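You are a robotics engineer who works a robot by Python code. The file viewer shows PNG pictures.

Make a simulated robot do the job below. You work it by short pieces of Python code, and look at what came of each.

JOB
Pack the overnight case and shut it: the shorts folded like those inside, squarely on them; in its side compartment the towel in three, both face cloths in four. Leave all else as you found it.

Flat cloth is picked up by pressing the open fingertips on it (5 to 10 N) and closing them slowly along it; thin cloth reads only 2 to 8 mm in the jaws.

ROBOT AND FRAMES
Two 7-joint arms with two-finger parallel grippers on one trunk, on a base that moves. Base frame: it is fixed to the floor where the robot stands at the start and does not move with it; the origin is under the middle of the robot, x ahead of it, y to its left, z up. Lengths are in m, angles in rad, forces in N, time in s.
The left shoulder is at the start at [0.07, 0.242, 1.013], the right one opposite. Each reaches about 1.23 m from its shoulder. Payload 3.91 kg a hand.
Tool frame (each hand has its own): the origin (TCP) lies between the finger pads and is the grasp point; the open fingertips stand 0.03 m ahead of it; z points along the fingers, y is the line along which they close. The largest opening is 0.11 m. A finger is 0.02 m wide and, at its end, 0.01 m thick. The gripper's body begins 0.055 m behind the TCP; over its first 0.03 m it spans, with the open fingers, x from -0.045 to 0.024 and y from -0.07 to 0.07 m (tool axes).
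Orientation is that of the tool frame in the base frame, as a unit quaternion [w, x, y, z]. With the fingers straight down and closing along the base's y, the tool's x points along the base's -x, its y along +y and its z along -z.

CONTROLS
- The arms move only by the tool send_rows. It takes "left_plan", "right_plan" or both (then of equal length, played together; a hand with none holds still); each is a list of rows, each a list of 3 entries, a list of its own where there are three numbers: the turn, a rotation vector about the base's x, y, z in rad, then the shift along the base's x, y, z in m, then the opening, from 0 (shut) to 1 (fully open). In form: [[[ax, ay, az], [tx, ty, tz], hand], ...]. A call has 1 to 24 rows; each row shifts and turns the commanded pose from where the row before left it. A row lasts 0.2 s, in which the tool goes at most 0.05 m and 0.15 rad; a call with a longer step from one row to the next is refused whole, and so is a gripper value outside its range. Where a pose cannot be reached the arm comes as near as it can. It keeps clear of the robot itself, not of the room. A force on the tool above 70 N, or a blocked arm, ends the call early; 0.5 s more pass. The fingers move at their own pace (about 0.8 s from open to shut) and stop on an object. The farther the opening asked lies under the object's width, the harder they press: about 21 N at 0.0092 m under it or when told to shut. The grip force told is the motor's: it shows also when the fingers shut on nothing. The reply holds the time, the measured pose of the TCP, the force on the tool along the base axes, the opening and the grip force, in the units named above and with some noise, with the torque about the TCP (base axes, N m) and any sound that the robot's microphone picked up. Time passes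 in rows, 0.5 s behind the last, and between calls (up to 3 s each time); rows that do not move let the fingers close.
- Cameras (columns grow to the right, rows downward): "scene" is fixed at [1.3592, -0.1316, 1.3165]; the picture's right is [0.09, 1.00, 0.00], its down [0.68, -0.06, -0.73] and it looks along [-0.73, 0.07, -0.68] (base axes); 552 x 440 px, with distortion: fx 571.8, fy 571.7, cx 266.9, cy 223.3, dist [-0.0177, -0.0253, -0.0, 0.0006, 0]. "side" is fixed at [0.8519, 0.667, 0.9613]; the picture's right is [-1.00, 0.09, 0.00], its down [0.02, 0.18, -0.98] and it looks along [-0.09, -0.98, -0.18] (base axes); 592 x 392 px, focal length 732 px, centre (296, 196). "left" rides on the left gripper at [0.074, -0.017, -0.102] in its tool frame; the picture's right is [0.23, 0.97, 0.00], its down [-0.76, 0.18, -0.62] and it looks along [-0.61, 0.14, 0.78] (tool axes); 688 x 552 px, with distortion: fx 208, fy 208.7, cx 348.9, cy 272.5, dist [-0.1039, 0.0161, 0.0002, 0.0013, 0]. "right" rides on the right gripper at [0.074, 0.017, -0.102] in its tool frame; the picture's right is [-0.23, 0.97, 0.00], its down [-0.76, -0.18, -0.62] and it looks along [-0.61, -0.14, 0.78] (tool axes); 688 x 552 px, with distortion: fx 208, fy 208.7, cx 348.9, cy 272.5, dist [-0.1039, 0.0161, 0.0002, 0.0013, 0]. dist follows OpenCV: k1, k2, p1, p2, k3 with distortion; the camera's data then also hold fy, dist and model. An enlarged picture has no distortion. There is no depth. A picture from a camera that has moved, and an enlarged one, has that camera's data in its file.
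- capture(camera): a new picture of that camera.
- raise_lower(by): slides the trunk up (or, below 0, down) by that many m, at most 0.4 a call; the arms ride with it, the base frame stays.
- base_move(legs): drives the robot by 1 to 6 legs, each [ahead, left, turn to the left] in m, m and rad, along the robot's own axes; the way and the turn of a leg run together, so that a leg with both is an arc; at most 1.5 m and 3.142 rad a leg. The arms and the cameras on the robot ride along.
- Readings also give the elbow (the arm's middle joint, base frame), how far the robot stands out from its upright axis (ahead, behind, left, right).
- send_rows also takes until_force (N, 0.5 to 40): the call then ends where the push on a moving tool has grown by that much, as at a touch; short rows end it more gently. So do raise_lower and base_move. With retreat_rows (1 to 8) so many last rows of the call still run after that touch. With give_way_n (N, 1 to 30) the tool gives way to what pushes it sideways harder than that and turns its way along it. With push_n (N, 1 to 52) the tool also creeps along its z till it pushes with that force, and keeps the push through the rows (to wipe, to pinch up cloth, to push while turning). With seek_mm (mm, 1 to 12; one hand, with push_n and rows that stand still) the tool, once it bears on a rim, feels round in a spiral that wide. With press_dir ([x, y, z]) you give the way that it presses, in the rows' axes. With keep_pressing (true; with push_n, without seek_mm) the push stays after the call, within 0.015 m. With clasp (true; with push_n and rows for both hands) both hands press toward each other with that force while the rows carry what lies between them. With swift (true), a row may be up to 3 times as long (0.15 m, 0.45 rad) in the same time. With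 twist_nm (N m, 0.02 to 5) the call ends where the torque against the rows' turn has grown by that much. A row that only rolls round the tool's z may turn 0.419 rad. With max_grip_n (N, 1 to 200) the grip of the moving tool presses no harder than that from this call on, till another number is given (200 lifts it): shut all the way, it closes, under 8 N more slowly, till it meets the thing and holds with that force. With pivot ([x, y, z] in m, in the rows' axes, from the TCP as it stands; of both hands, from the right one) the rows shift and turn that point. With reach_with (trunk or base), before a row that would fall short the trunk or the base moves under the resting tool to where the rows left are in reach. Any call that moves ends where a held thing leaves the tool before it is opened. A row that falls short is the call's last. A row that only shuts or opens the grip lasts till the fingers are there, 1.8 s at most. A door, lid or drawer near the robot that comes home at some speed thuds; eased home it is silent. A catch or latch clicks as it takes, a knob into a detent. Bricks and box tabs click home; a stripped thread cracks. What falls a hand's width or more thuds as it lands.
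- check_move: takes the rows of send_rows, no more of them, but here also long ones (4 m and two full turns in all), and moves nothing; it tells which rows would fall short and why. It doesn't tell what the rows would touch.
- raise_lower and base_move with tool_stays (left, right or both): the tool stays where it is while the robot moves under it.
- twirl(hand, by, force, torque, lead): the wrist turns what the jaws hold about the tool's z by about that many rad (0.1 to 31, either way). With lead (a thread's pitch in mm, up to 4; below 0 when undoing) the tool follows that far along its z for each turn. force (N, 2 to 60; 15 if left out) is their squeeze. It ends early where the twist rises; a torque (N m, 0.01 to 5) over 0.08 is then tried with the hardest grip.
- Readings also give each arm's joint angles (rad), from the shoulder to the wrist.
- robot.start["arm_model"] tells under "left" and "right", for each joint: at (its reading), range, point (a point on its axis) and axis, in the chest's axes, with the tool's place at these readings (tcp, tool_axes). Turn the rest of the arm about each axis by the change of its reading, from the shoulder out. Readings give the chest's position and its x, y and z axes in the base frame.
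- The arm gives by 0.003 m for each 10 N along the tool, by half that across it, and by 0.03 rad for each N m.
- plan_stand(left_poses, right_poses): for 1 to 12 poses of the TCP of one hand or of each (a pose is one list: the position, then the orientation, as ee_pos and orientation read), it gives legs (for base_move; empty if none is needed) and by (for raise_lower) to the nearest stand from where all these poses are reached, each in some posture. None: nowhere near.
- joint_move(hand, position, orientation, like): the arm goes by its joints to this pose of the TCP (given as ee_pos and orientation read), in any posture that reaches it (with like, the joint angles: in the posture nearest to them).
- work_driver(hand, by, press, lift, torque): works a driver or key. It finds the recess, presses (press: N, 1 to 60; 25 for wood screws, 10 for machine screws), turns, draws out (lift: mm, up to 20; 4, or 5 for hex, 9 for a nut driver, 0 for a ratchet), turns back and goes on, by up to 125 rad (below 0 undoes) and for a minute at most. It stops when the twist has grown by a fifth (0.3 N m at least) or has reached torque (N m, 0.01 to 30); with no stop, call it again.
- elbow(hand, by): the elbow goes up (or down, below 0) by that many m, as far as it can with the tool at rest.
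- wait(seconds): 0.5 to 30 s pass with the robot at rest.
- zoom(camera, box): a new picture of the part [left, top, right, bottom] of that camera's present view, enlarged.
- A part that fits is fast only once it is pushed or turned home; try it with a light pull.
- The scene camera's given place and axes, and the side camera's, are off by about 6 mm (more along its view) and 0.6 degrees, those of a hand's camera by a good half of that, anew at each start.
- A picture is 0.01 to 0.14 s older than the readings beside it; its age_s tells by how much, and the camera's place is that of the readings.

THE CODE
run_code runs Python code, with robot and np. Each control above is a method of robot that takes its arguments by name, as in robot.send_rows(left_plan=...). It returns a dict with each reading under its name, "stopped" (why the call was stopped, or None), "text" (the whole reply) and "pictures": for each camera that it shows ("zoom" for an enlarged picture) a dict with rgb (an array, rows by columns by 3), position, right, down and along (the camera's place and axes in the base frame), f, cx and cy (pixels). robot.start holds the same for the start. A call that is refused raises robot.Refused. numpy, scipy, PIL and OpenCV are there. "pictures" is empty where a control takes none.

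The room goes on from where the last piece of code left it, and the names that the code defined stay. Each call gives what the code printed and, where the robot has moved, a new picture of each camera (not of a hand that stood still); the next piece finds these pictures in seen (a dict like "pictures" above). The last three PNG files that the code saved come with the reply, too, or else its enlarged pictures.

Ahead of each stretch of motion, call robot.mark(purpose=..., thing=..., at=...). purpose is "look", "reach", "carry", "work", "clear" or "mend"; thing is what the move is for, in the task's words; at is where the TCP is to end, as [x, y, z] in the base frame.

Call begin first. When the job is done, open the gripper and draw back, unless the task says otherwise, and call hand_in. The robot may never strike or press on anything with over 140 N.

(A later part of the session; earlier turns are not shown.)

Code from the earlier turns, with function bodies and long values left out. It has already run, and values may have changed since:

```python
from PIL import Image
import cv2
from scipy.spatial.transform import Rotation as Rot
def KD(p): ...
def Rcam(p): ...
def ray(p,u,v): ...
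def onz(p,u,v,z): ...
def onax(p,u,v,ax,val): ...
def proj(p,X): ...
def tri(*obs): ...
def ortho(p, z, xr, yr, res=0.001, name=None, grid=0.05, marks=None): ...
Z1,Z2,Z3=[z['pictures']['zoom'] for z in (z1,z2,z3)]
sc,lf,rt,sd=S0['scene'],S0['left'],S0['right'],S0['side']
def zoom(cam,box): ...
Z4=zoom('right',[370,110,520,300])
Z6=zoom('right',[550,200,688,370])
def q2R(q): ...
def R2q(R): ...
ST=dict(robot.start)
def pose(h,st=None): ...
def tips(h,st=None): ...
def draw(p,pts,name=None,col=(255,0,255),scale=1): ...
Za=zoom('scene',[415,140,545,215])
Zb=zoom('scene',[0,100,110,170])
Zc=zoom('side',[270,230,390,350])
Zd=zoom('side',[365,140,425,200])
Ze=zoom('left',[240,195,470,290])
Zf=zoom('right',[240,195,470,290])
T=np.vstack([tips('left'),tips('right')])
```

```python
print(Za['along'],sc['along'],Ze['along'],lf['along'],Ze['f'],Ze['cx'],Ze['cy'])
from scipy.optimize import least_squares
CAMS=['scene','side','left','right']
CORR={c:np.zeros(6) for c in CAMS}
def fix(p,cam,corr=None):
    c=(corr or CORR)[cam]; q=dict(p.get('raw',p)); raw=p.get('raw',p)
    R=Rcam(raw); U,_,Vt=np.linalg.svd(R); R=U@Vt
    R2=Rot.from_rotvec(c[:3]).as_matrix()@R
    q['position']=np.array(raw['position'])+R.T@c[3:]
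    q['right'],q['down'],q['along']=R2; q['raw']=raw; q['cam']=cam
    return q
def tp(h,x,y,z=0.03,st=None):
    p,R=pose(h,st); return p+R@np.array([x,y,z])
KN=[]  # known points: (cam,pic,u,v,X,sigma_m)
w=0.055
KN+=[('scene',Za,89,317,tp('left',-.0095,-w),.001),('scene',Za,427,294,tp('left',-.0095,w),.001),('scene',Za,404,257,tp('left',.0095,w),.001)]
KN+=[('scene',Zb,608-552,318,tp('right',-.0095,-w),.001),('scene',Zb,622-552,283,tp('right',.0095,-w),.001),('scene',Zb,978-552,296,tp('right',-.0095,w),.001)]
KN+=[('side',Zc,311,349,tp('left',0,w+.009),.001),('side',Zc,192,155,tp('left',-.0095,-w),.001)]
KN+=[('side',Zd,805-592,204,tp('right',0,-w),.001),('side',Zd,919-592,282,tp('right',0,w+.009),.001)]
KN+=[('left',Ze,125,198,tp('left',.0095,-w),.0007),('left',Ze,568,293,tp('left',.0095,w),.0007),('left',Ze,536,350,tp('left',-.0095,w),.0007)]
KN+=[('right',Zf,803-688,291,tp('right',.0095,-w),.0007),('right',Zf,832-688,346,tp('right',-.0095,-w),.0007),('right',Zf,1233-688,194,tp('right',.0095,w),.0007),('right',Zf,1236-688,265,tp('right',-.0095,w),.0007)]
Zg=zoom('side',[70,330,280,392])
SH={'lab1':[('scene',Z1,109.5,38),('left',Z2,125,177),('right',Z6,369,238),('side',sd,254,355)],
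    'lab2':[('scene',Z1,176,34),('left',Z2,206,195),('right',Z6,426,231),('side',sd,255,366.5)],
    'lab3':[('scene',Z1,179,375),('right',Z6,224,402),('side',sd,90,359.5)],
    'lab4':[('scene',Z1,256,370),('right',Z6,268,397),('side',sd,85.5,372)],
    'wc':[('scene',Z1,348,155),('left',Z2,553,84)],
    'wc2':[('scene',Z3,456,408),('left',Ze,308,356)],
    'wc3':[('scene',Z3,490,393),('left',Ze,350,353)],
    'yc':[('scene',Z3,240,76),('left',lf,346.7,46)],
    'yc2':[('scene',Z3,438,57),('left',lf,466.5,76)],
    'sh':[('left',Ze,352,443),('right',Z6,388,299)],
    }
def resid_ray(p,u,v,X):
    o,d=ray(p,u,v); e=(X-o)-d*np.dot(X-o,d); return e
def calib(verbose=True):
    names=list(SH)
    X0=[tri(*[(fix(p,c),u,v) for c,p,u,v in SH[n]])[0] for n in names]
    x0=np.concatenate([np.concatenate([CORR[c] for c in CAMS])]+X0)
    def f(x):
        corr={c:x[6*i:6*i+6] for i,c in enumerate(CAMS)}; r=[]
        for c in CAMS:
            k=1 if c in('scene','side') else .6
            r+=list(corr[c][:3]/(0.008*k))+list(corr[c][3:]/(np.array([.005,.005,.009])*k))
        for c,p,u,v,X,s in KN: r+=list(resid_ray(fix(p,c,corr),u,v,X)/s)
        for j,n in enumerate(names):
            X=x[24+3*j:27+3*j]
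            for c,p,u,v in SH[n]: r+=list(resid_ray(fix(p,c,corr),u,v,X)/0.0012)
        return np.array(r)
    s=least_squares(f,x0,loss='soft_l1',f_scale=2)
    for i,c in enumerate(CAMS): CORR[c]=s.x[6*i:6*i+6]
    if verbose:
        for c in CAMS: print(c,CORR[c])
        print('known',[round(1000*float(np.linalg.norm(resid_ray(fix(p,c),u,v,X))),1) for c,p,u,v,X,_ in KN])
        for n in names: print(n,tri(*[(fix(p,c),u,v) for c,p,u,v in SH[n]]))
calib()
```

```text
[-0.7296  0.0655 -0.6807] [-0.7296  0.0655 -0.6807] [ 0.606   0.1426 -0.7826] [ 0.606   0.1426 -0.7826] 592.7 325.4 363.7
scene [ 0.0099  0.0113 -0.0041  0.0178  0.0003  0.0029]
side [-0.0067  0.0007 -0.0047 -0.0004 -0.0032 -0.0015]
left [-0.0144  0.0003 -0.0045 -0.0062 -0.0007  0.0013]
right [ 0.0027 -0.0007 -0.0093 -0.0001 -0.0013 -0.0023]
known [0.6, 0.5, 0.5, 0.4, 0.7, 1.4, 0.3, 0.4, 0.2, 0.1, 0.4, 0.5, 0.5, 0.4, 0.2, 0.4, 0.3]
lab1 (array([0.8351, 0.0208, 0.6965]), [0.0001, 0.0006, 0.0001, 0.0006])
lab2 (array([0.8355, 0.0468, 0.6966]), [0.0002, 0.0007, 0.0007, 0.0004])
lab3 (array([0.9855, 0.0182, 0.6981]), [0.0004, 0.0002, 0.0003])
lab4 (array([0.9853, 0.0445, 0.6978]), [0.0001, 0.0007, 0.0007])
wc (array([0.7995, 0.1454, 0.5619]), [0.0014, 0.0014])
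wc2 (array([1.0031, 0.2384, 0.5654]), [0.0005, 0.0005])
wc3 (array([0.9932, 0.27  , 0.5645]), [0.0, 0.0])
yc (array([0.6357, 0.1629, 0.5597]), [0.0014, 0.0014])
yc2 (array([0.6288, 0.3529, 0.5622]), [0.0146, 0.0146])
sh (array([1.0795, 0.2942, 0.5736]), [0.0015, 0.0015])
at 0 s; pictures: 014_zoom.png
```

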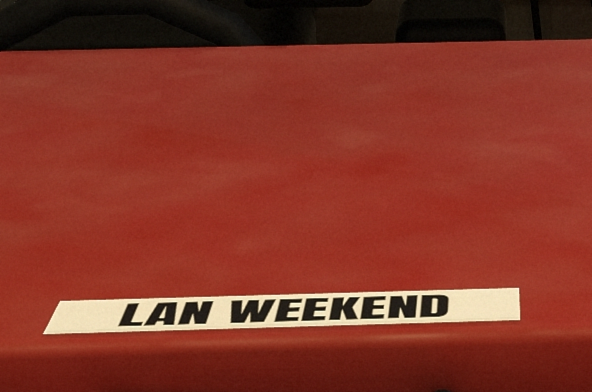

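```python
SH.pop('yc2'); calib()
F=fix
s1,l2,r4=F(Z1,'scene'),F(Z2,'left'),F(Z4,'right')
print('handle root',tri((s1,230,120),(l2,285,245)))
print('handle bend',tri((s1,284,133),(l2,340,268)))
for z in (0.665,0.67,0.675,0.68): print(z,'bar',onz(s1,296,170,z),onz(s1,330,300,z),'legs',onz(s1,240,120,z),onz(s1,300,340,z),'| left',onz(l2,285,245,z),onz(l2,349,290,z))
print('lid front top edge',onz(s1,190,20,0.693),onz(s1,288,420,0.693))
print('lid corner near right',tri((F(sc,'scene'),136,197),(r4,340,220),(F(sd,'side'),405,265)))
print('hinge end', onax(r4,280,426,1,-0.288),'seam',onax(r4,292,260,1,-0.284),onax(r4,286,500,1,-0.284))
print('base bottom back',onz(r4,253,260,0.562),onz(r4,254,500,0.562), 'near side',onz(r4,320,151,0.562),onz(r4,660,72,0.562))
print('front seam',onax(l2,280,50,1,0.057),onax(l2,292,200,1,0.057),'front bottom',onz(l2,357,50,0.562),onz(l2,361,250,0.562))
```

```text
scene [ 0.0064 -0.0013 -0.004   0.0062  0.0031  0.0006]
side [-0.0073  0.001  -0.0076 -0.0002 -0.0031 -0.0016]
left [-0.0111  0.0017  0.0014 -0.006  -0.0013  0.0013]
right [ 0.0022  0.0015 -0.0113  0.0002 -0.0013 -0.0022]
known [1.0, 0.4, 0.6, 0.2, 0.6, 1.1, 0.3, 0.6, 0.2, 0.1, 0.5, 0.2, 0.5, 0.3, 0.3, 0.3, 0.3]
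lab1 (array([0.8359, 0.0198, 0.6966]), [0.0003, 0.0007, 0.0003, 0.0005])
lab2 (array([0.8363, 0.0458, 0.6967]), [0.0002, 0.0007, 0.0009, 0.0007])
lab3 (array([0.9863, 0.0161, 0.698 ]), [0.0004, 0.0003, 0.0004])
lab4 (array([0.9861, 0.0424, 0.6976]), [0.0005, 0.0008, 0.0006])
wc (array([0.8008, 0.1452, 0.5636]), [0.0006, 0.0006])
wc2 (array([1.0049, 0.2384, 0.5649]), [0.0006, 0.0006])
wc3 (array([0.995 , 0.2702, 0.5638]), [0.0003, 0.0003])
yc (array([0.639 , 0.1627, 0.5649]), [0.0, 0.0])
sh (array([1.0831, 0.295 , 0.5717]), [0.0013, 0.0013])
handle root (array([0.8611, 0.0625, 0.674 ]), [0.0017, 0.0017])
handle bend (array([0.8675, 0.0824, 0.6715]), [0.0018, 0.0018])
0.665 bar [0.8815 0.0863 0.665 ] [0.9404 0.0843 0.665 ] legs [0.8555 0.0704 0.665 ] [0.9559 0.0693 0.665 ] | left [0.865  0.0568 0.665 ] [0.8796 0.0815 0.665 ]
0.67 bar [0.8852 0.0847 0.67  ] [0.9437 0.0827 0.67  ] legs [0.8594 0.0689 0.67  ] [0.9591 0.0678 0.67  ] | left [0.8624 0.0591 0.67  ] [0.8768 0.0834 0.67  ]
0.675 bar [0.8889 0.0831 0.675 ] [0.9469 0.0811 0.675 ] legs [0.8633 0.0674 0.675 ] [0.9622 0.0663 0.675 ] | left [0.8599 0.0615 0.675 ] [0.874  0.0853 0.675 ]
0.68 bar [0.8926 0.0814 0.68  ] [0.9502 0.0795 0.68  ] legs [0.8672 0.0659 0.68  ] [0.9653 0.0648 0.68  ] | left [0.8573 0.0638 0.68  ] [0.8711 0.0872 0.68  ]
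lid front top edge [0.8263 0.0536 0.693 ] [1.0033 0.0494 0.693 ]
lid corner near right (array([ 0.6217, -0.2774,  0.6945]), [0.0007, 0.0013, 0.0009])
hinge end [ 0.7557 -0.288   0.6507] seam [ 0.6503 -0.284   0.6543] [ 0.8196 -0.284   0.6527]
base bottom back [ 0.68  -0.279  0.562] [ 0.9026 -0.2831  0.562 ] near side [ 0.6244 -0.2382  0.562 ] [ 0.6296 -0.0549  0.562 ]
front seam [0.7945 0.057  0.653 ] [0.8493 0.057  0.6553] front bottom [0.8083 0.0521 0.562 ] [0.9107 0.0501 0.562 ]
at 0 s; pictures: none, as the robot has not moved
```

```python
from scipy.interpolate import PchipInterpolator
from scipy.spatial.transform import Slerp
RD=np.diag([-1.,1,-1])
def Rx(d): return Rot.from_euler('x',d,degrees=True).as_matrix()
def Ry(d): return Rot.from_euler('y',d,degrees=True).as_matrix()
def Rz(d): return Rot.from_euler('z',d,degrees=True).as_matrix()
OPEN={'left':1.0,'right':1.0}
LOG=[]
def upd(r,quiet=False):
    for k,v in r.items():
        if k not in('pictures',): ST[k]=v
    LOG.append(r['text'])
    if not quiet: show(r)
    return r
def show(r=None):
    r=r or ST
    s=f"t={r.get('clock')} stopped={r.get('stopped')}"
    for h in('left','right'):
        if h+'_ee_pos' in r: s+=f"\n {h}: p={r[h+'_ee_pos']} F={r.get(h+'_contact_force')} w={r.get(h+'_width')} g={r.get(h+'_grip_force')}"
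    known=('clock','left_','right_','trunk travel','robot x','stands out','chest')
    for l in r['text'].split('\n'):
        if l.strip() and not l.startswith(known): s+='\n  > '+l
    print(s)
def build(paths,v=0.04,w=0.12,ease=True,smooth=True,st=None,start=None):
    # paths: {hand:[(pos,R,open),...]} with equally many waypoints; None keeps a value
    W={}
    for h,ws in paths.items():
        p,R=pose(h,st); o=OPEN[h]
        if start and h in start: p,R,o=start[h]
        L=[(p,R,o)]
        for a,b,c in ws: L.append((L[-1][0] if a is None else np.array(a,float),L[-1][1] if b is None else b,L[-1][2] if c is None else c))
        W[h]=L
    m=len(next(iter(W.values())))
    vs=np.broadcast_to(v,(m-1,))
    seg=[max([0.05]+[max(np.linalg.norm(L[i+1][0]-L[i][0])/vs[i],Rot.from_matrix(L[i+1][1]@L[i][1].T).magnitude()/w,abs(L[i+1][2]-L[i][2])/0.25) for L in W.values()]) for i in range(m-1)]
    T=np.concatenate([[0],np.cumsum(seg)])
    n=max(1,int(np.ceil(T[-1]+(1.0 if ease and T[-1]>2 else 0))))
    while True:
        wt=np.ones(n)
        if ease and n>=4: wt[0]=wt[-1]=0.5
        s=np.concatenate([[0],np.cumsum(wt)]); s=np.clip(s/s[-1]*T[-1],0,T[-1])
        out={};ok=True
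        for h,L in W.items():
            P=np.array([l[0] for l in L])
            PP=PchipInterpolator(T,P)(s) if smooth and m>2 else np.stack([np.interp(s,T,P[:,k]) for k in range(3)],1)
            RR=Slerp(T,Rot.from_matrix([l[1] for l in L]))(s)
            OO=np.interp(s,T,[l[2] for l in L])
            rows=[]
            for i in range(n):
                rv=(RR[i+1]*RR[i].inv()).as_rotvec(); d=PP[i+1]-PP[i]
                if np.linalg.norm(d)>0.0495 or np.linalg.norm(rv)>0.148: ok=False
                rows.append([[float(x) for x in rv],[float(x) for x in d],float(np.clip(OO[i+1],0,1))])
            out[h+'_plan']=rows
        if ok: return out
        n+=1
def send(pl,quiet=False,**kw):
    n=len(next(iter(pl.values()))); k=int(np.ceil(n/24)); step=int(np.ceil(n/k))
    for i in range(0,n,step):
        part={a:b[i:i+step] for a,b in pl.items()}
        r=upd(robot.send_rows(**part,**kw),quiet=True)
        for a,b in part.items(): OPEN[a[:-5]]=b[-1][2]
        if r['stopped']: break
    if not quiet: show(r)
    return r
def go(left=None,right=None,v=0.04,w=0.12,ease=True,smooth=True,quiet=False,**kw):
    paths={h:x for h,x in(('left',left),('right',right)) if x}
    return send(build(paths,v,w,ease,smooth),quiet=quiet,**kw)
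def chk(left=None,right=None):
    pl={}
    for h,ws in(('left',left),('right',right)):
        if not ws: continue
        p,R=pose(h); rows=[]
        for a,b,c in ws:
            a=p if a is None else np.array(a,float); b=R if b is None else b
            rows.append([[float(x) for x in Rot.from_matrix(b@R.T).as_rotvec()],[float(x) for x in a-p],OPEN[h]]); p,R=a,b
        pl[h+'_plan']=rows
    r=robot.check_move(**pl); print(r['text']); return r
def mark(purpose,thing,at): robot.mark(purpose=purpose,thing=thing,at=[round(float(x),4) for x in at])
def cap(cam): return fix(robot.capture(camera=cam)['pictures'][cam],cam)
def zm(cam,box): return fix(zoom(cam,box),cam)
YAWC=-1.3
HINGE=np.array([0.903,-0.290,0.652]); BAR=np.array([0.911,0.083,0.673])
def lidpose(phi,theta,depth=0.014):
    Rl=Rz(YAWC)@Rx(phi)@Rz(-YAWC)
    b=HINGE+Rl@(BAR-HINGE); R=Rz(YAWC)@Rx(theta)@RD
    return b-R[:,2]*depth,R
def th(phi): return -12+phi*0.67
p0,R0=lidpose(0,-12)
pre=p0-R0[:,2]*0.06
ws=[(pre,R0,.22),(p0,R0,.22)]+[(*lidpose(f,th(f)),0) for f in range(10,121,10)]
chk(right=ws)
print('car',tri((F(sd,'side'),215,158),(F(rt,'right'),172,381)))
print('desk corner',onz(F(sd,'side'),500,167,0.74),onz(F(sd,'side'),590,143,0.74),onz(F(sd,'side'),0,172,0.74))
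```

```text
every row is in reach
car (array([ 0.8843, -0.8633,  0.7648]), [0.0078, 0.0078])
desk corner [ 0.2689 -0.8695  0.74  ] [-0.152  -1.3001  0.74  ] [ 1.3513 -0.9476  0.74  ]
at 0 s; pictures: scene, side
```

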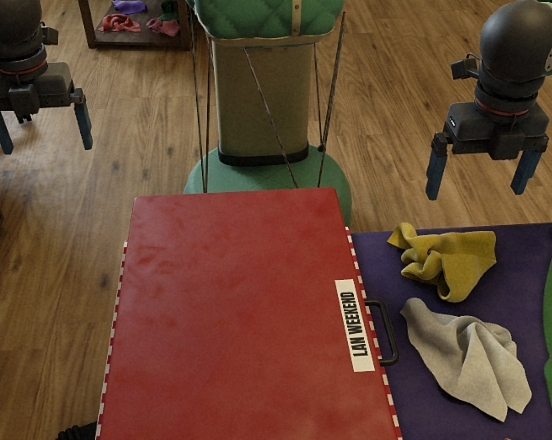

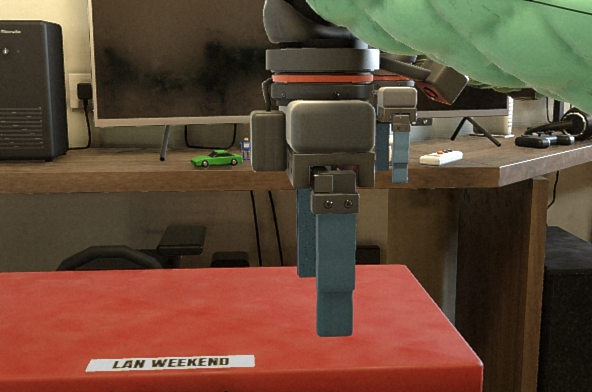

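```python
mark('reach','handle of the overnight case',pre)
go(right=[([0.80,-0.10,0.82],Rx(-6)@RD,.5),(pre,R0,.24)],left=[([0.76,0.34,0.89],RD,1),([0.73,0.42,0.92],RD,1)])
print(pre,ST['right_elbow'],ST['chest position'])
```

```text
t=4.9 stopped=None
 left: p=[0.7291, 0.4206, 0.9217] F=[0.2, 0.1, -0.1] w=0.1101 g=0.0
 right: p=[0.9113, 0.0987, 0.747] F=[0.2, -0.3, -0.1] w=0.0253 g=0.1
  > left joints allow a turn about the tool's z of: [0.524, -5.411]
  > right joints allow a turn about the tool's z of: [5.236, -0.873]
[0.9113 0.0984 0.7454] [0.609, -0.27, 0.959] [0.0106, 0.004, 1.0123]
at 5 s; pictures: scene, right, left, side
```

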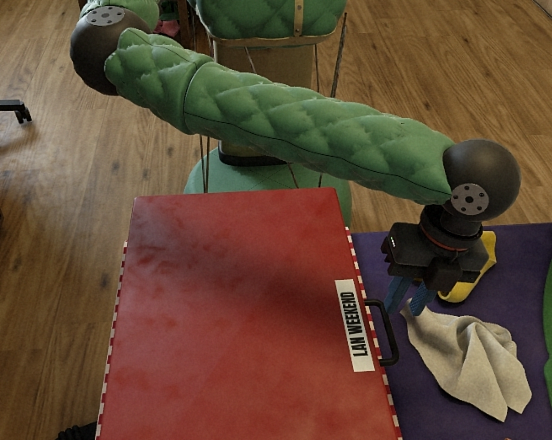

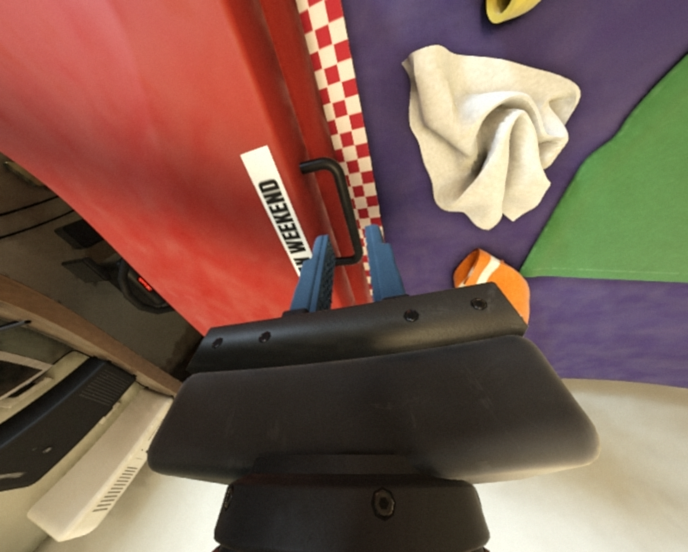

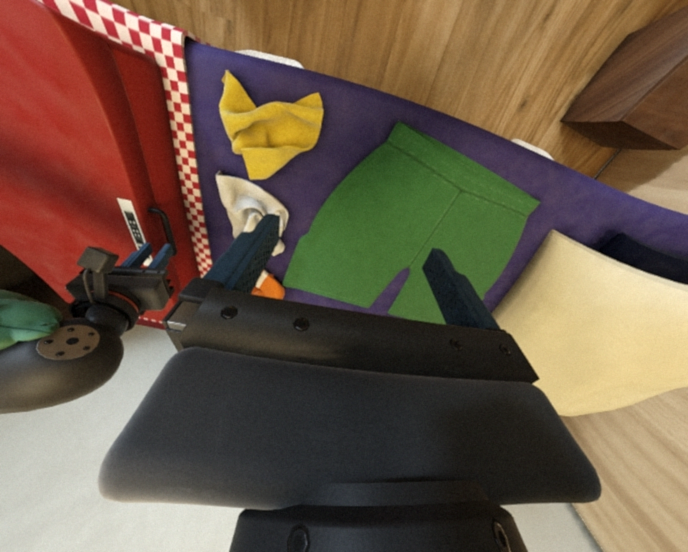

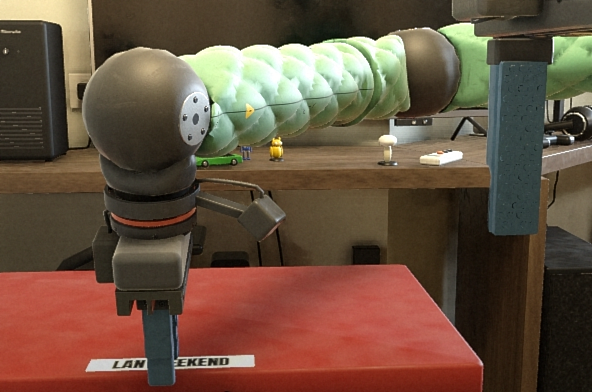

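```python
def S(cam): return fix(seen[cam],cam)
P1={c:S(c) for c in CAMS}
Zh=zm('right',[240,130,420,290])
pts=[BAR+np.array([dx,-0.0227*dx,0]) for dx in(-.04,-.02,0,.02,.04)]+[tri(*[(fix(p,c),u,v) for c,p,u,v in SH[n]])[0] for n in('lab1','lab2')]
draw(Zh,np.vstack([pts,tips('right')]),'h.png')
ortho(P1['left'],0.563,(0.5,1.3),(0.0,1.1),0.001,'o_left.png',grid=0.1);
```

```text
at 5 s; pictures: h.png, o_left.png
```

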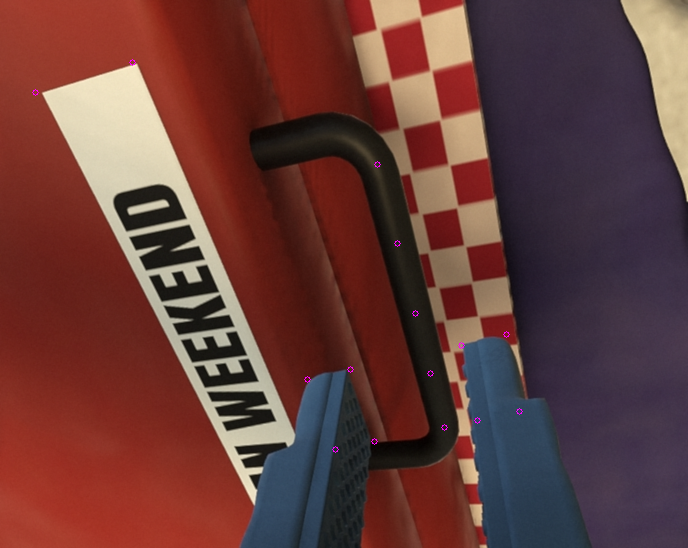

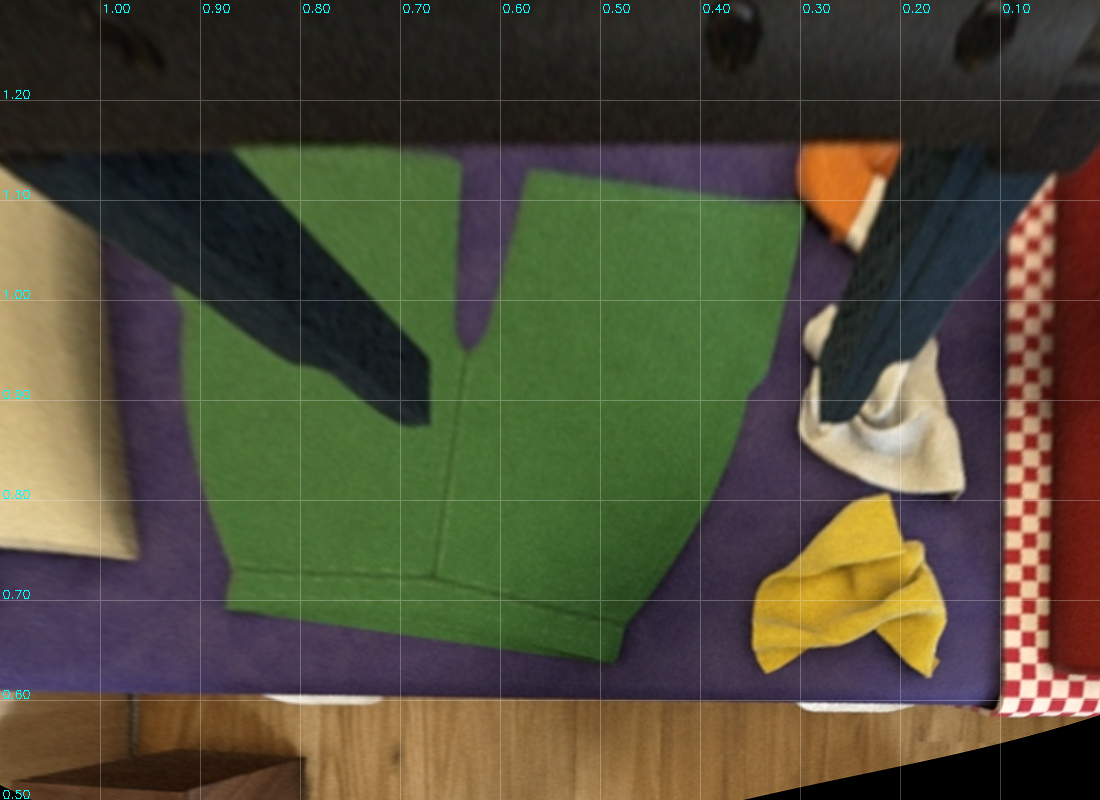

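```python
mark('reach','handle of the overnight case',p0)
r=go(right=[(p0,R0,.24)],v=0.03)
if not r['stopped'] and np.linalg.norm(r['right_contact_force'])<3:
    r=send({'right_plan':[[[0,0,0],[0,0,0],0.0]]})
```

```text
t=6.0 stopped=None
 left: p=[0.7292, 0.4208, 0.9215] F=[0.3, 0.2, -0.3] w=0.1101 g=0.0
 right: p=[0.9102, 0.0865, 0.6869] F=[0.3, -0.5, -0.3] w=0.0253 g=0.2
  > right joints allow a turn about the tool's z of: [5.411, -0.873]
t=6.8 stopped=None
 left: p=[0.7294, 0.4207, 0.9214] F=[0.3, 0.1, -0.1] w=0.1101 g=0.1
 right: p=[0.9103, 0.0858, 0.6864] F=[0.5, -2.2, 0.2] w=0.0098 g=21.5
  > right joints allow a turn about the tool's z of: [5.411, -0.873]
at 7 s; pictures: scene, right, side
```

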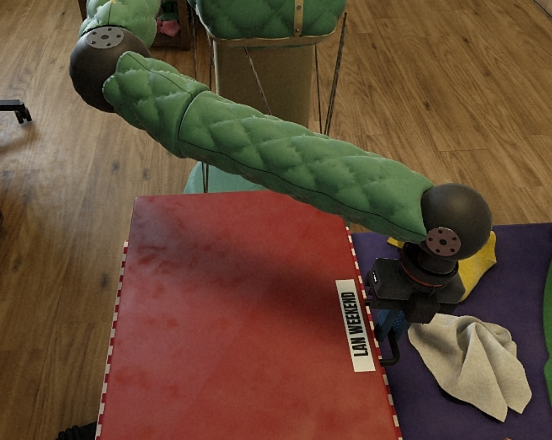

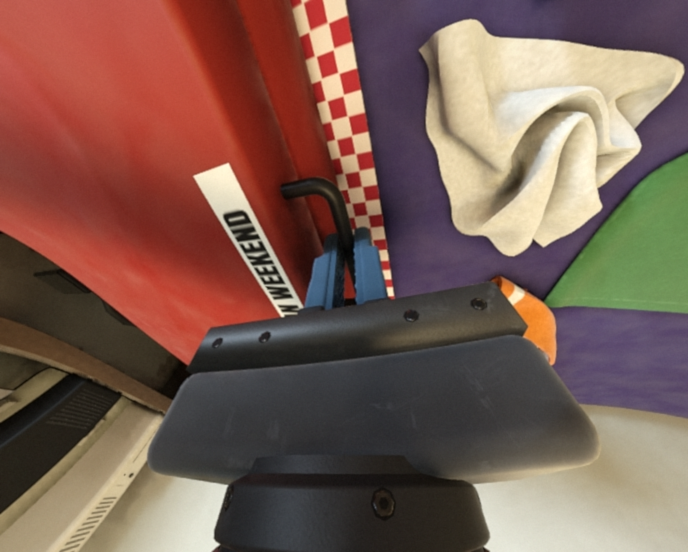

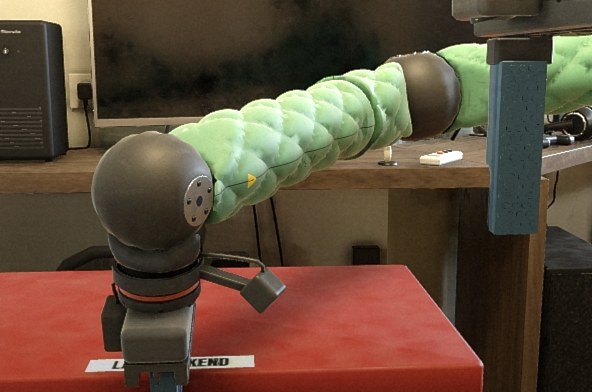

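```python
mark('work','lid of the overnight case',lidpose(100,th(100))[0])
r=go(right=[(*lidpose(f,th(f)),0) for f in (2,5,10,15,20,25,30,35,40,45,50)],v=[.012,.02]+[.03]*9,give_way_n=8)
print(lidpose(50,th(50))[0], R2q(lidpose(50,th(50))[1]), ST['right_orientation'],ST['right_torque'],ST['right_elbow'])
```

```text
t=10.1 stopped=None
 left: p=[0.7291, 0.421, 0.9215] F=[0.1, -0.1, -0.2] w=0.1101 g=0.0
 right: p=[0.9071, -0.0694, 0.9633] F=[-3.2, 3.2, -4.4] w=0.0098 g=20.4
  > right joints allow a turn about the tool's z of: [5.236, -0.698]
[ 0.9075 -0.0714  0.9643] [0.002116002676357398, 0.011145307143569521, 0.9823871772980792, 0.18651203323555662] [0.002, 0.011, 0.983, 0.185] [-0.02, -0.11, 0.2] [0.558, -0.477, 0.992]
at 10 s; pictures: scene, right, side
```

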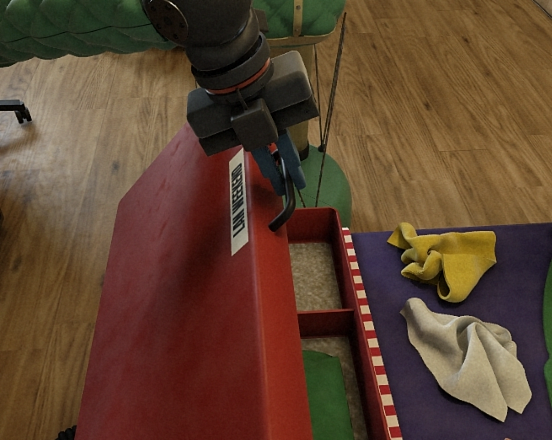

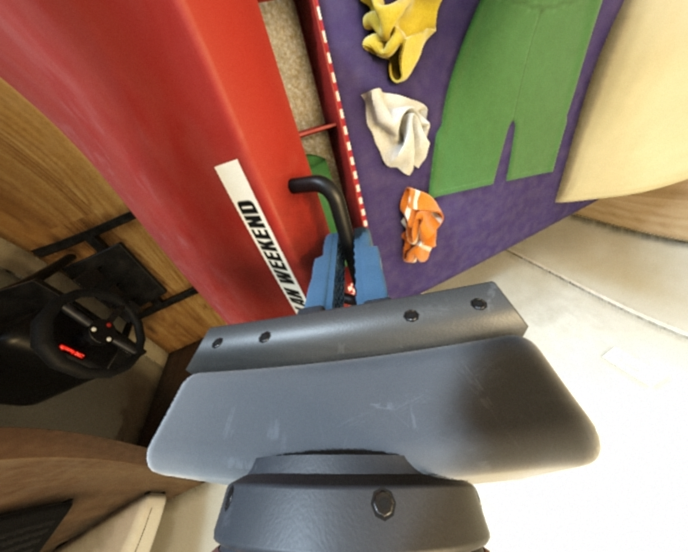

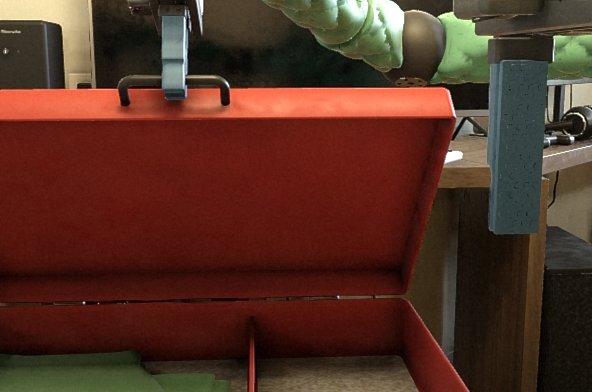

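```python
P2={c:S(c) for c in('scene','right','side')}
Zt=zm('right',[370,160,480,280]); Zs=zm('right',[410,0,640,220])
YAWC=-1.6
r=go(right=[(*lidpose(f,th(f)),0) for f in (55,60,65,70,75,80,85,90,93)],v=.03,give_way_n=8)
print(lidpose(93,th(93))[0],ST['right_torque'],ST['right_elbow'])
```

```text
t=12.8 stopped=None
 left: p=[0.7292, 0.4204, 0.9216] F=[0.2, -0.4, -0.2] w=0.1101 g=0.0
 right: p=[0.8977, -0.3416, 1.0294] F=[4.0, 5.2, -0.4] w=0.0098 g=21.2
  > right joints allow a turn about the tool's z of: [6.109, -0.524]
[ 0.8992 -0.3412  1.0324] [-0.06, -0.4, 0.08] [0.447, -0.625, 0.939]
at 13 s; pictures: scene, right, side, 025_zoom.png, 026_zoom.png
```

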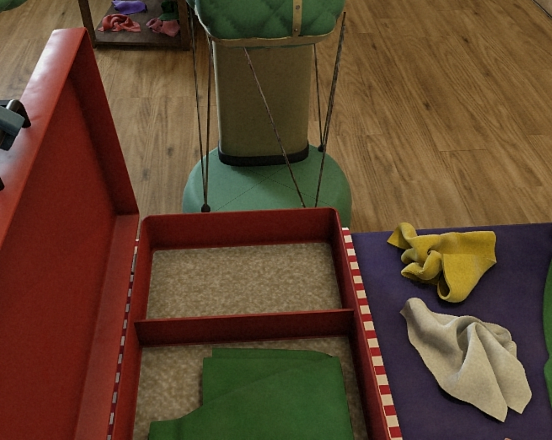

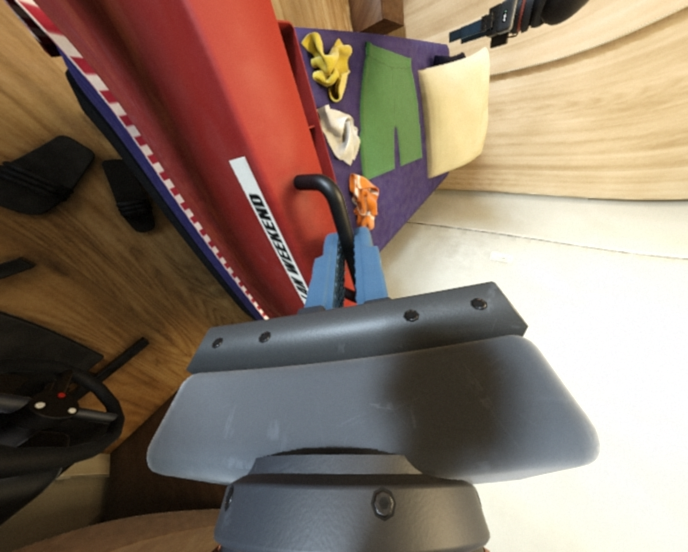

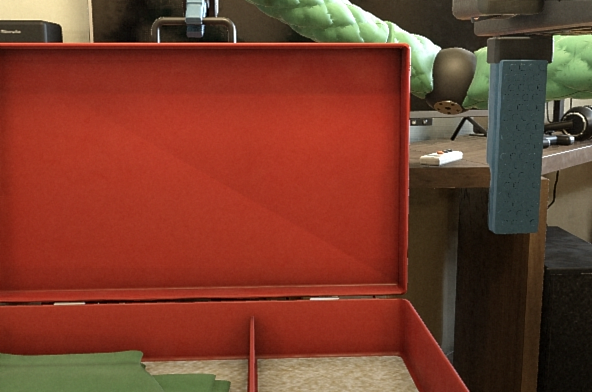

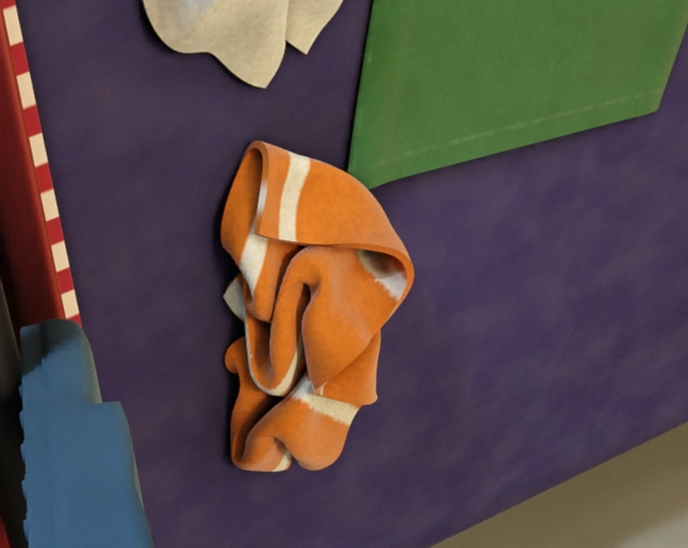

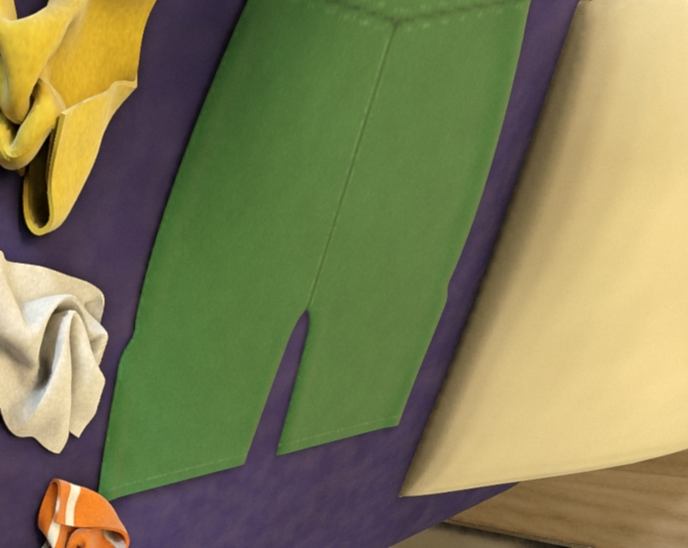

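```python
YAWC=-1.45
dz=np.array([0,0,-0.003])
r=go(right=[(lidpose(f,th(f))[0]+dz,lidpose(f,th(f))[1],0) for f in (96,100,104,108)],v=.012,until_force=4)
print(ST['right_torque'],ST['right_elbow'])
```

```text
t=14.3 stopped=stopped in row 3 (right hand): the force on the tool changed by as much as was asked; the commanded pose now lies on the row's line, as far along as the tool got
 left: p=[0.7294, 0.4192, 0.9219] F=[0.1, 0.0, -0.2] w=0.1101 g=0.0
 right: p=[0.8983, -0.3609, 1.0275] F=[-3.3, 0.3, -1.3] w=0.0098 g=20.5
  > right joints allow a turn about the tool's z of: [6.109, -0.349]
  > stopped in row 3 (right hand): the force on the tool changed by as much as was asked; the commanded pose now lies on the row's line, as far along as the tool got
[-0.25, -0.27, 0.15] [0.445, -0.627, 0.939]
at 14 s; pictures: scene, right, side
```

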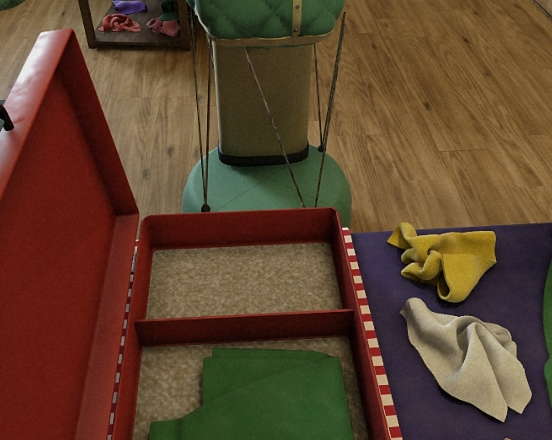

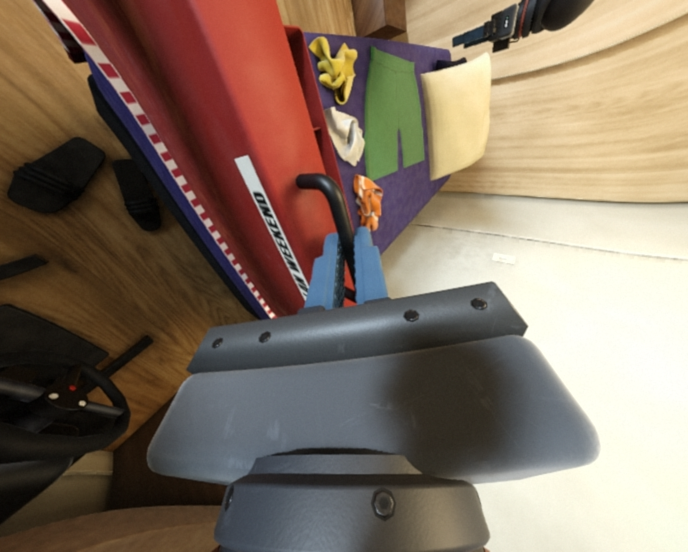

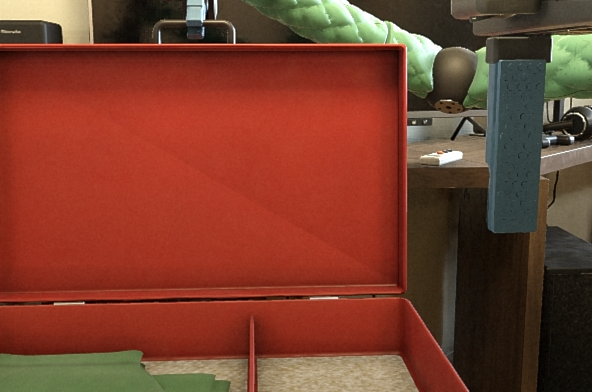

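```python
def arc_from_here(phi0,phis):
    p,_=pose('right'); d=p-lidpose(phi0,th(phi0))[0]
    return [(lidpose(f,th(f))[0]+d,lidpose(f,th(f))[1],0) for f in phis]
def phi_now(h='right',depth=0.014):
    p,R=pose(h); b=p+R[:,2]*depth; v=Rz(-YAWC)@(b-HINGE); v0=Rz(-YAWC)@(BAR-HINGE)
    return np.degrees(np.arctan2(v[2],v[1])-np.arctan2(v0[2],v0[1]))
f0=phi_now(); print(f0)
r=go(right=arc_from_here(f0,[100,104,108,112]),v=.012,until_force=6)
print(phi_now(),ST['right_torque'],ST['right_elbow'])
```

```text
96.05087465274275
t=17.2 stopped=stopped in row 4 (right hand): the force on the tool changed by as much as was asked; the commanded pose now lies on the row's line, as far along as the tool got
 left: p=[0.7293, 0.4202, 0.9216] F=[0.1, 0.0, -0.2] w=0.1101 g=0.1
 right: p=[0.8974, -0.3874, 1.0208] F=[-0.4, 5.7, 1.0] w=0.0098 g=20.6
  > right joints allow a turn about the tool's z of: [5.934, -0.349]
  > stopped in row 4 (right hand): the force on the tool changed by as much as was asked; the commanded pose now lies on the row's line, as far along as the tool got
100.16606676239199 [-0.19, -0.11, 0.19] [0.436, -0.634, 0.93]
at 17 s; pictures: scene, right, side
```

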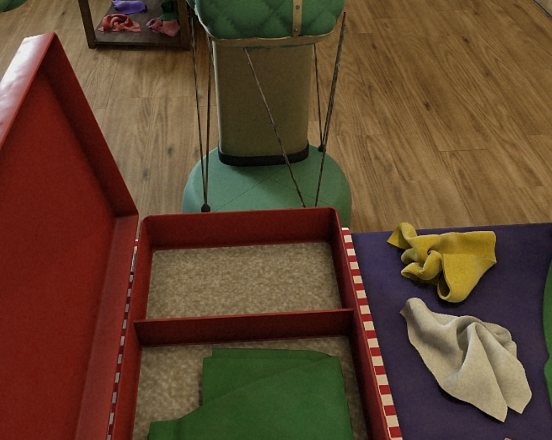

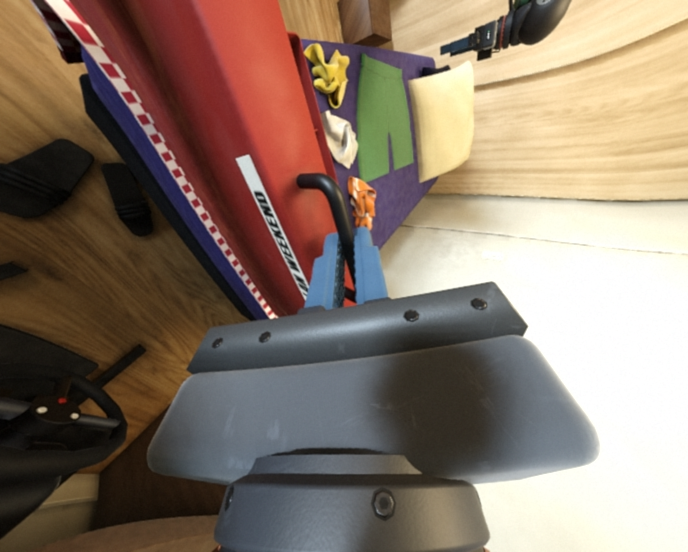

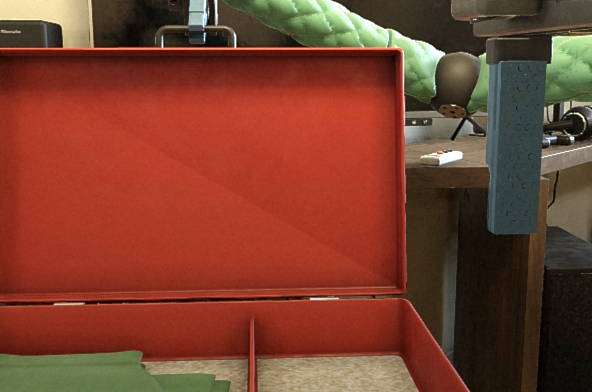

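```python
LID_OPEN=pose('right')
p,R=LID_OPEN
tgt=np.array([0.72,-0.11,1.06])
mark('clear','handle of the overnight case',tgt)
send({'right_plan':[[[0,0,0],[0,0,0],0.22]]},quiet=True)
r=go(right=[(p-R[:,2]*0.04,R,.22),(p-R[:,2]*0.06+np.array([-0.02,0.01,0.055]),Rx(-12)@R,.5),([0.80,-0.30,1.13],Rx(20)@RD,1),(tgt,RD,1)],v=[.025,.04,.045,.045])
print(ST['right_elbow'])
```

```text
t=21.7 stopped=None
 left: p=[0.7295, 0.4201, 0.9215] F=[0.2, -0.1, 0.0] w=0.1101 g=0.1
 right: p=[0.7199, -0.11, 1.0601] F=[0.3, 0.1, -0.2] w=0.1086 g=0.0
  > right joints allow a turn about the tool's z of: [5.411, -1.047]
[0.498, -0.551, 1.139]
at 22 s; pictures: scene, right, side
```

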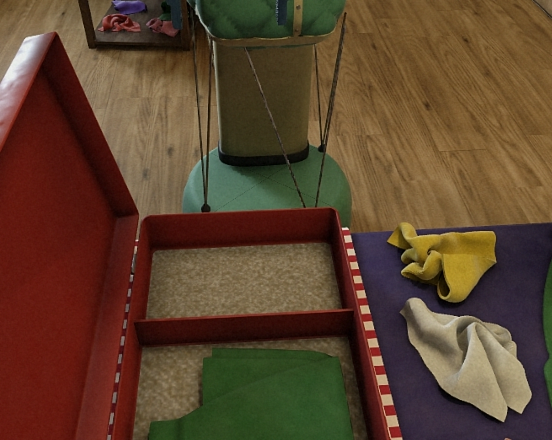

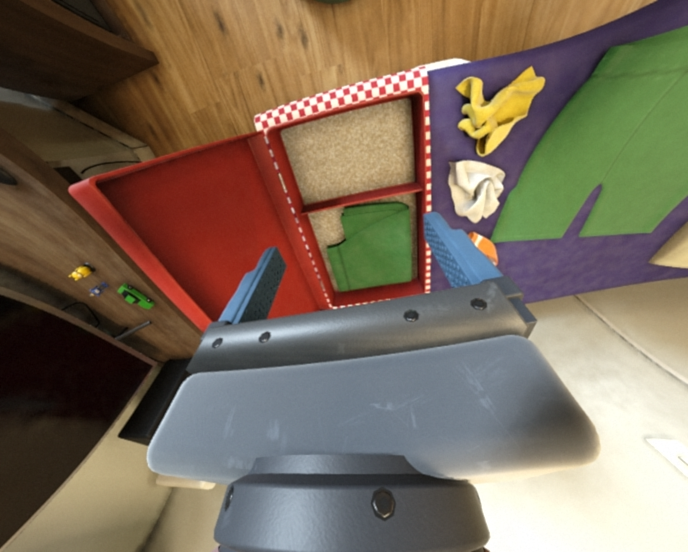

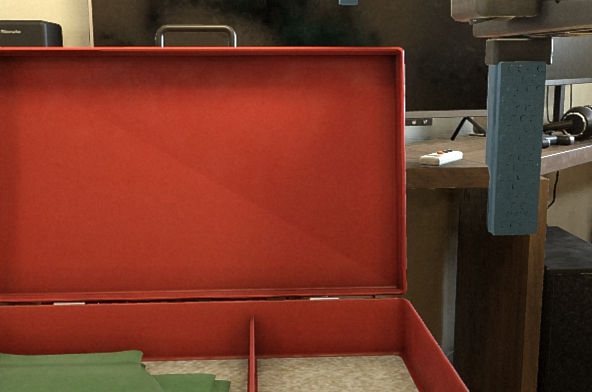

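```python
P3={c:S(c) for c in('scene','right','side')}
Za1=zm('right',[310,190,430,300]); Za2=zm('scene',[135,320,375,440]); Za3=zm('side',[0,320,250,392])
```

```text
at 22 s; pictures: 036_zoom.png, 037_zoom.png, 038_zoom.png
```

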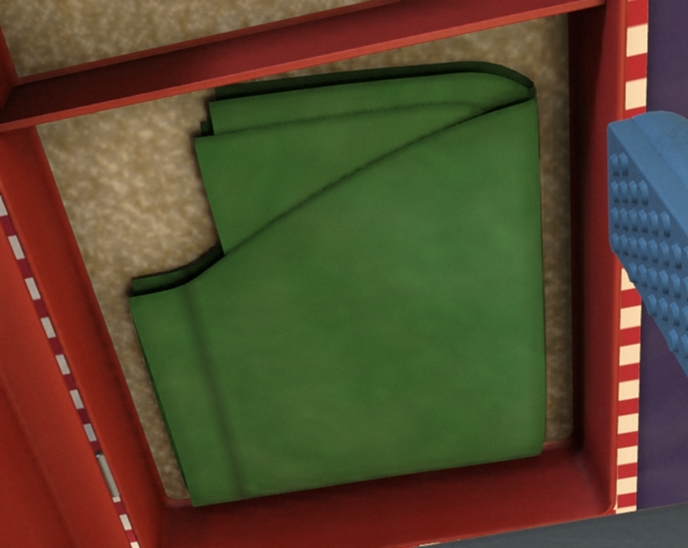

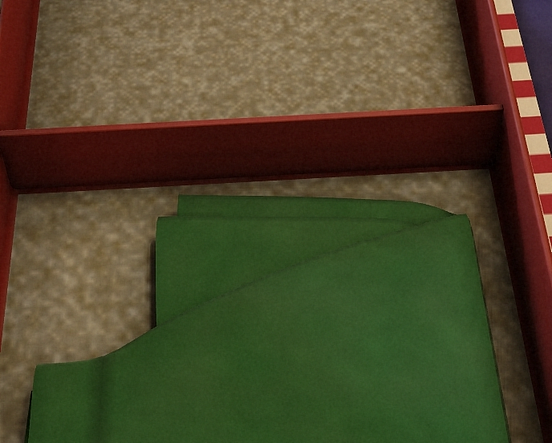

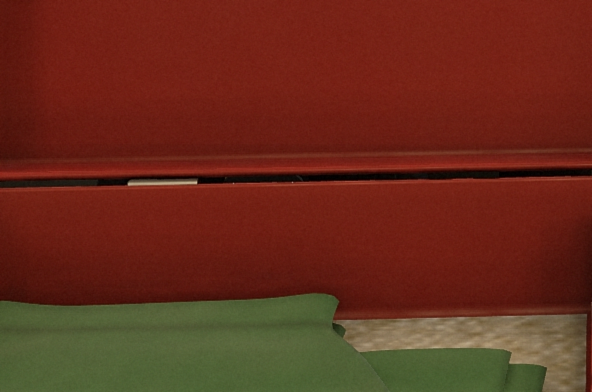

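```python
print('waist outer corner',tri((Za1,131,297),(Za2,35,365),(Za3,336,296)))
print('hem upper leg',tri((Za1,195,138),(Za2,157,216),(Za3,510,350)))
print('hem lower leg',tri((Za1,210,101),(Za2,178,196),(Za3,546,365)))
print('fold corner',tri((Za1,535,98),(Za2,467,215)))
print('divider top front',tri((Za1,606,2),(Za2,502,107)))
print('divider bottom front',tri((Za1,568,14),(Za2,490,169)))
print('divider bottom back',tri((Za1,38,126),(Za2,18,195)))
Zc1=zm('right',[250,70,450,320])
ortho(Za1,0.585,(0.8,1.25),(-0.33,0.1),0.0005,'o1.png',grid=0.05);
ortho(Zc1,0.652,(0.58,1.25),(-0.35,0.12),0.0008,'o2.png',grid=0.05);
Zs2=zm('left',[275,105,555,340])
ortho(Zs2,0.567,(0.6,1.2),(0.25,1.0),0.0008,'o3.png',grid=0.05);
```

```text
waist outer corner (array([ 0.9738, -0.2458,  0.5972]), [0.0033, 0.0024, 0.0015])
hem upper leg (array([ 0.8777, -0.1748,  0.5941]), [0.0015, 0.0016, 0.0003])
hem lower leg (array([ 0.8599, -0.1612,  0.5903]), [0.0019, 0.0017, 0.0008])
fold corner (array([0.8989, 0.0217, 0.5998]), [0.001, 0.001])
divider top front (array([0.8416, 0.0527, 0.6337]), [0.0011, 0.0011])
divider bottom front (array([0.8593, 0.0448, 0.5907]), [0.0004, 0.0004])
divider bottom back (array([ 0.8499, -0.2647,  0.5892]), [0.0025, 0.0025])
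at 22 s; pictures: o1.png, o2.png, o3.png
```

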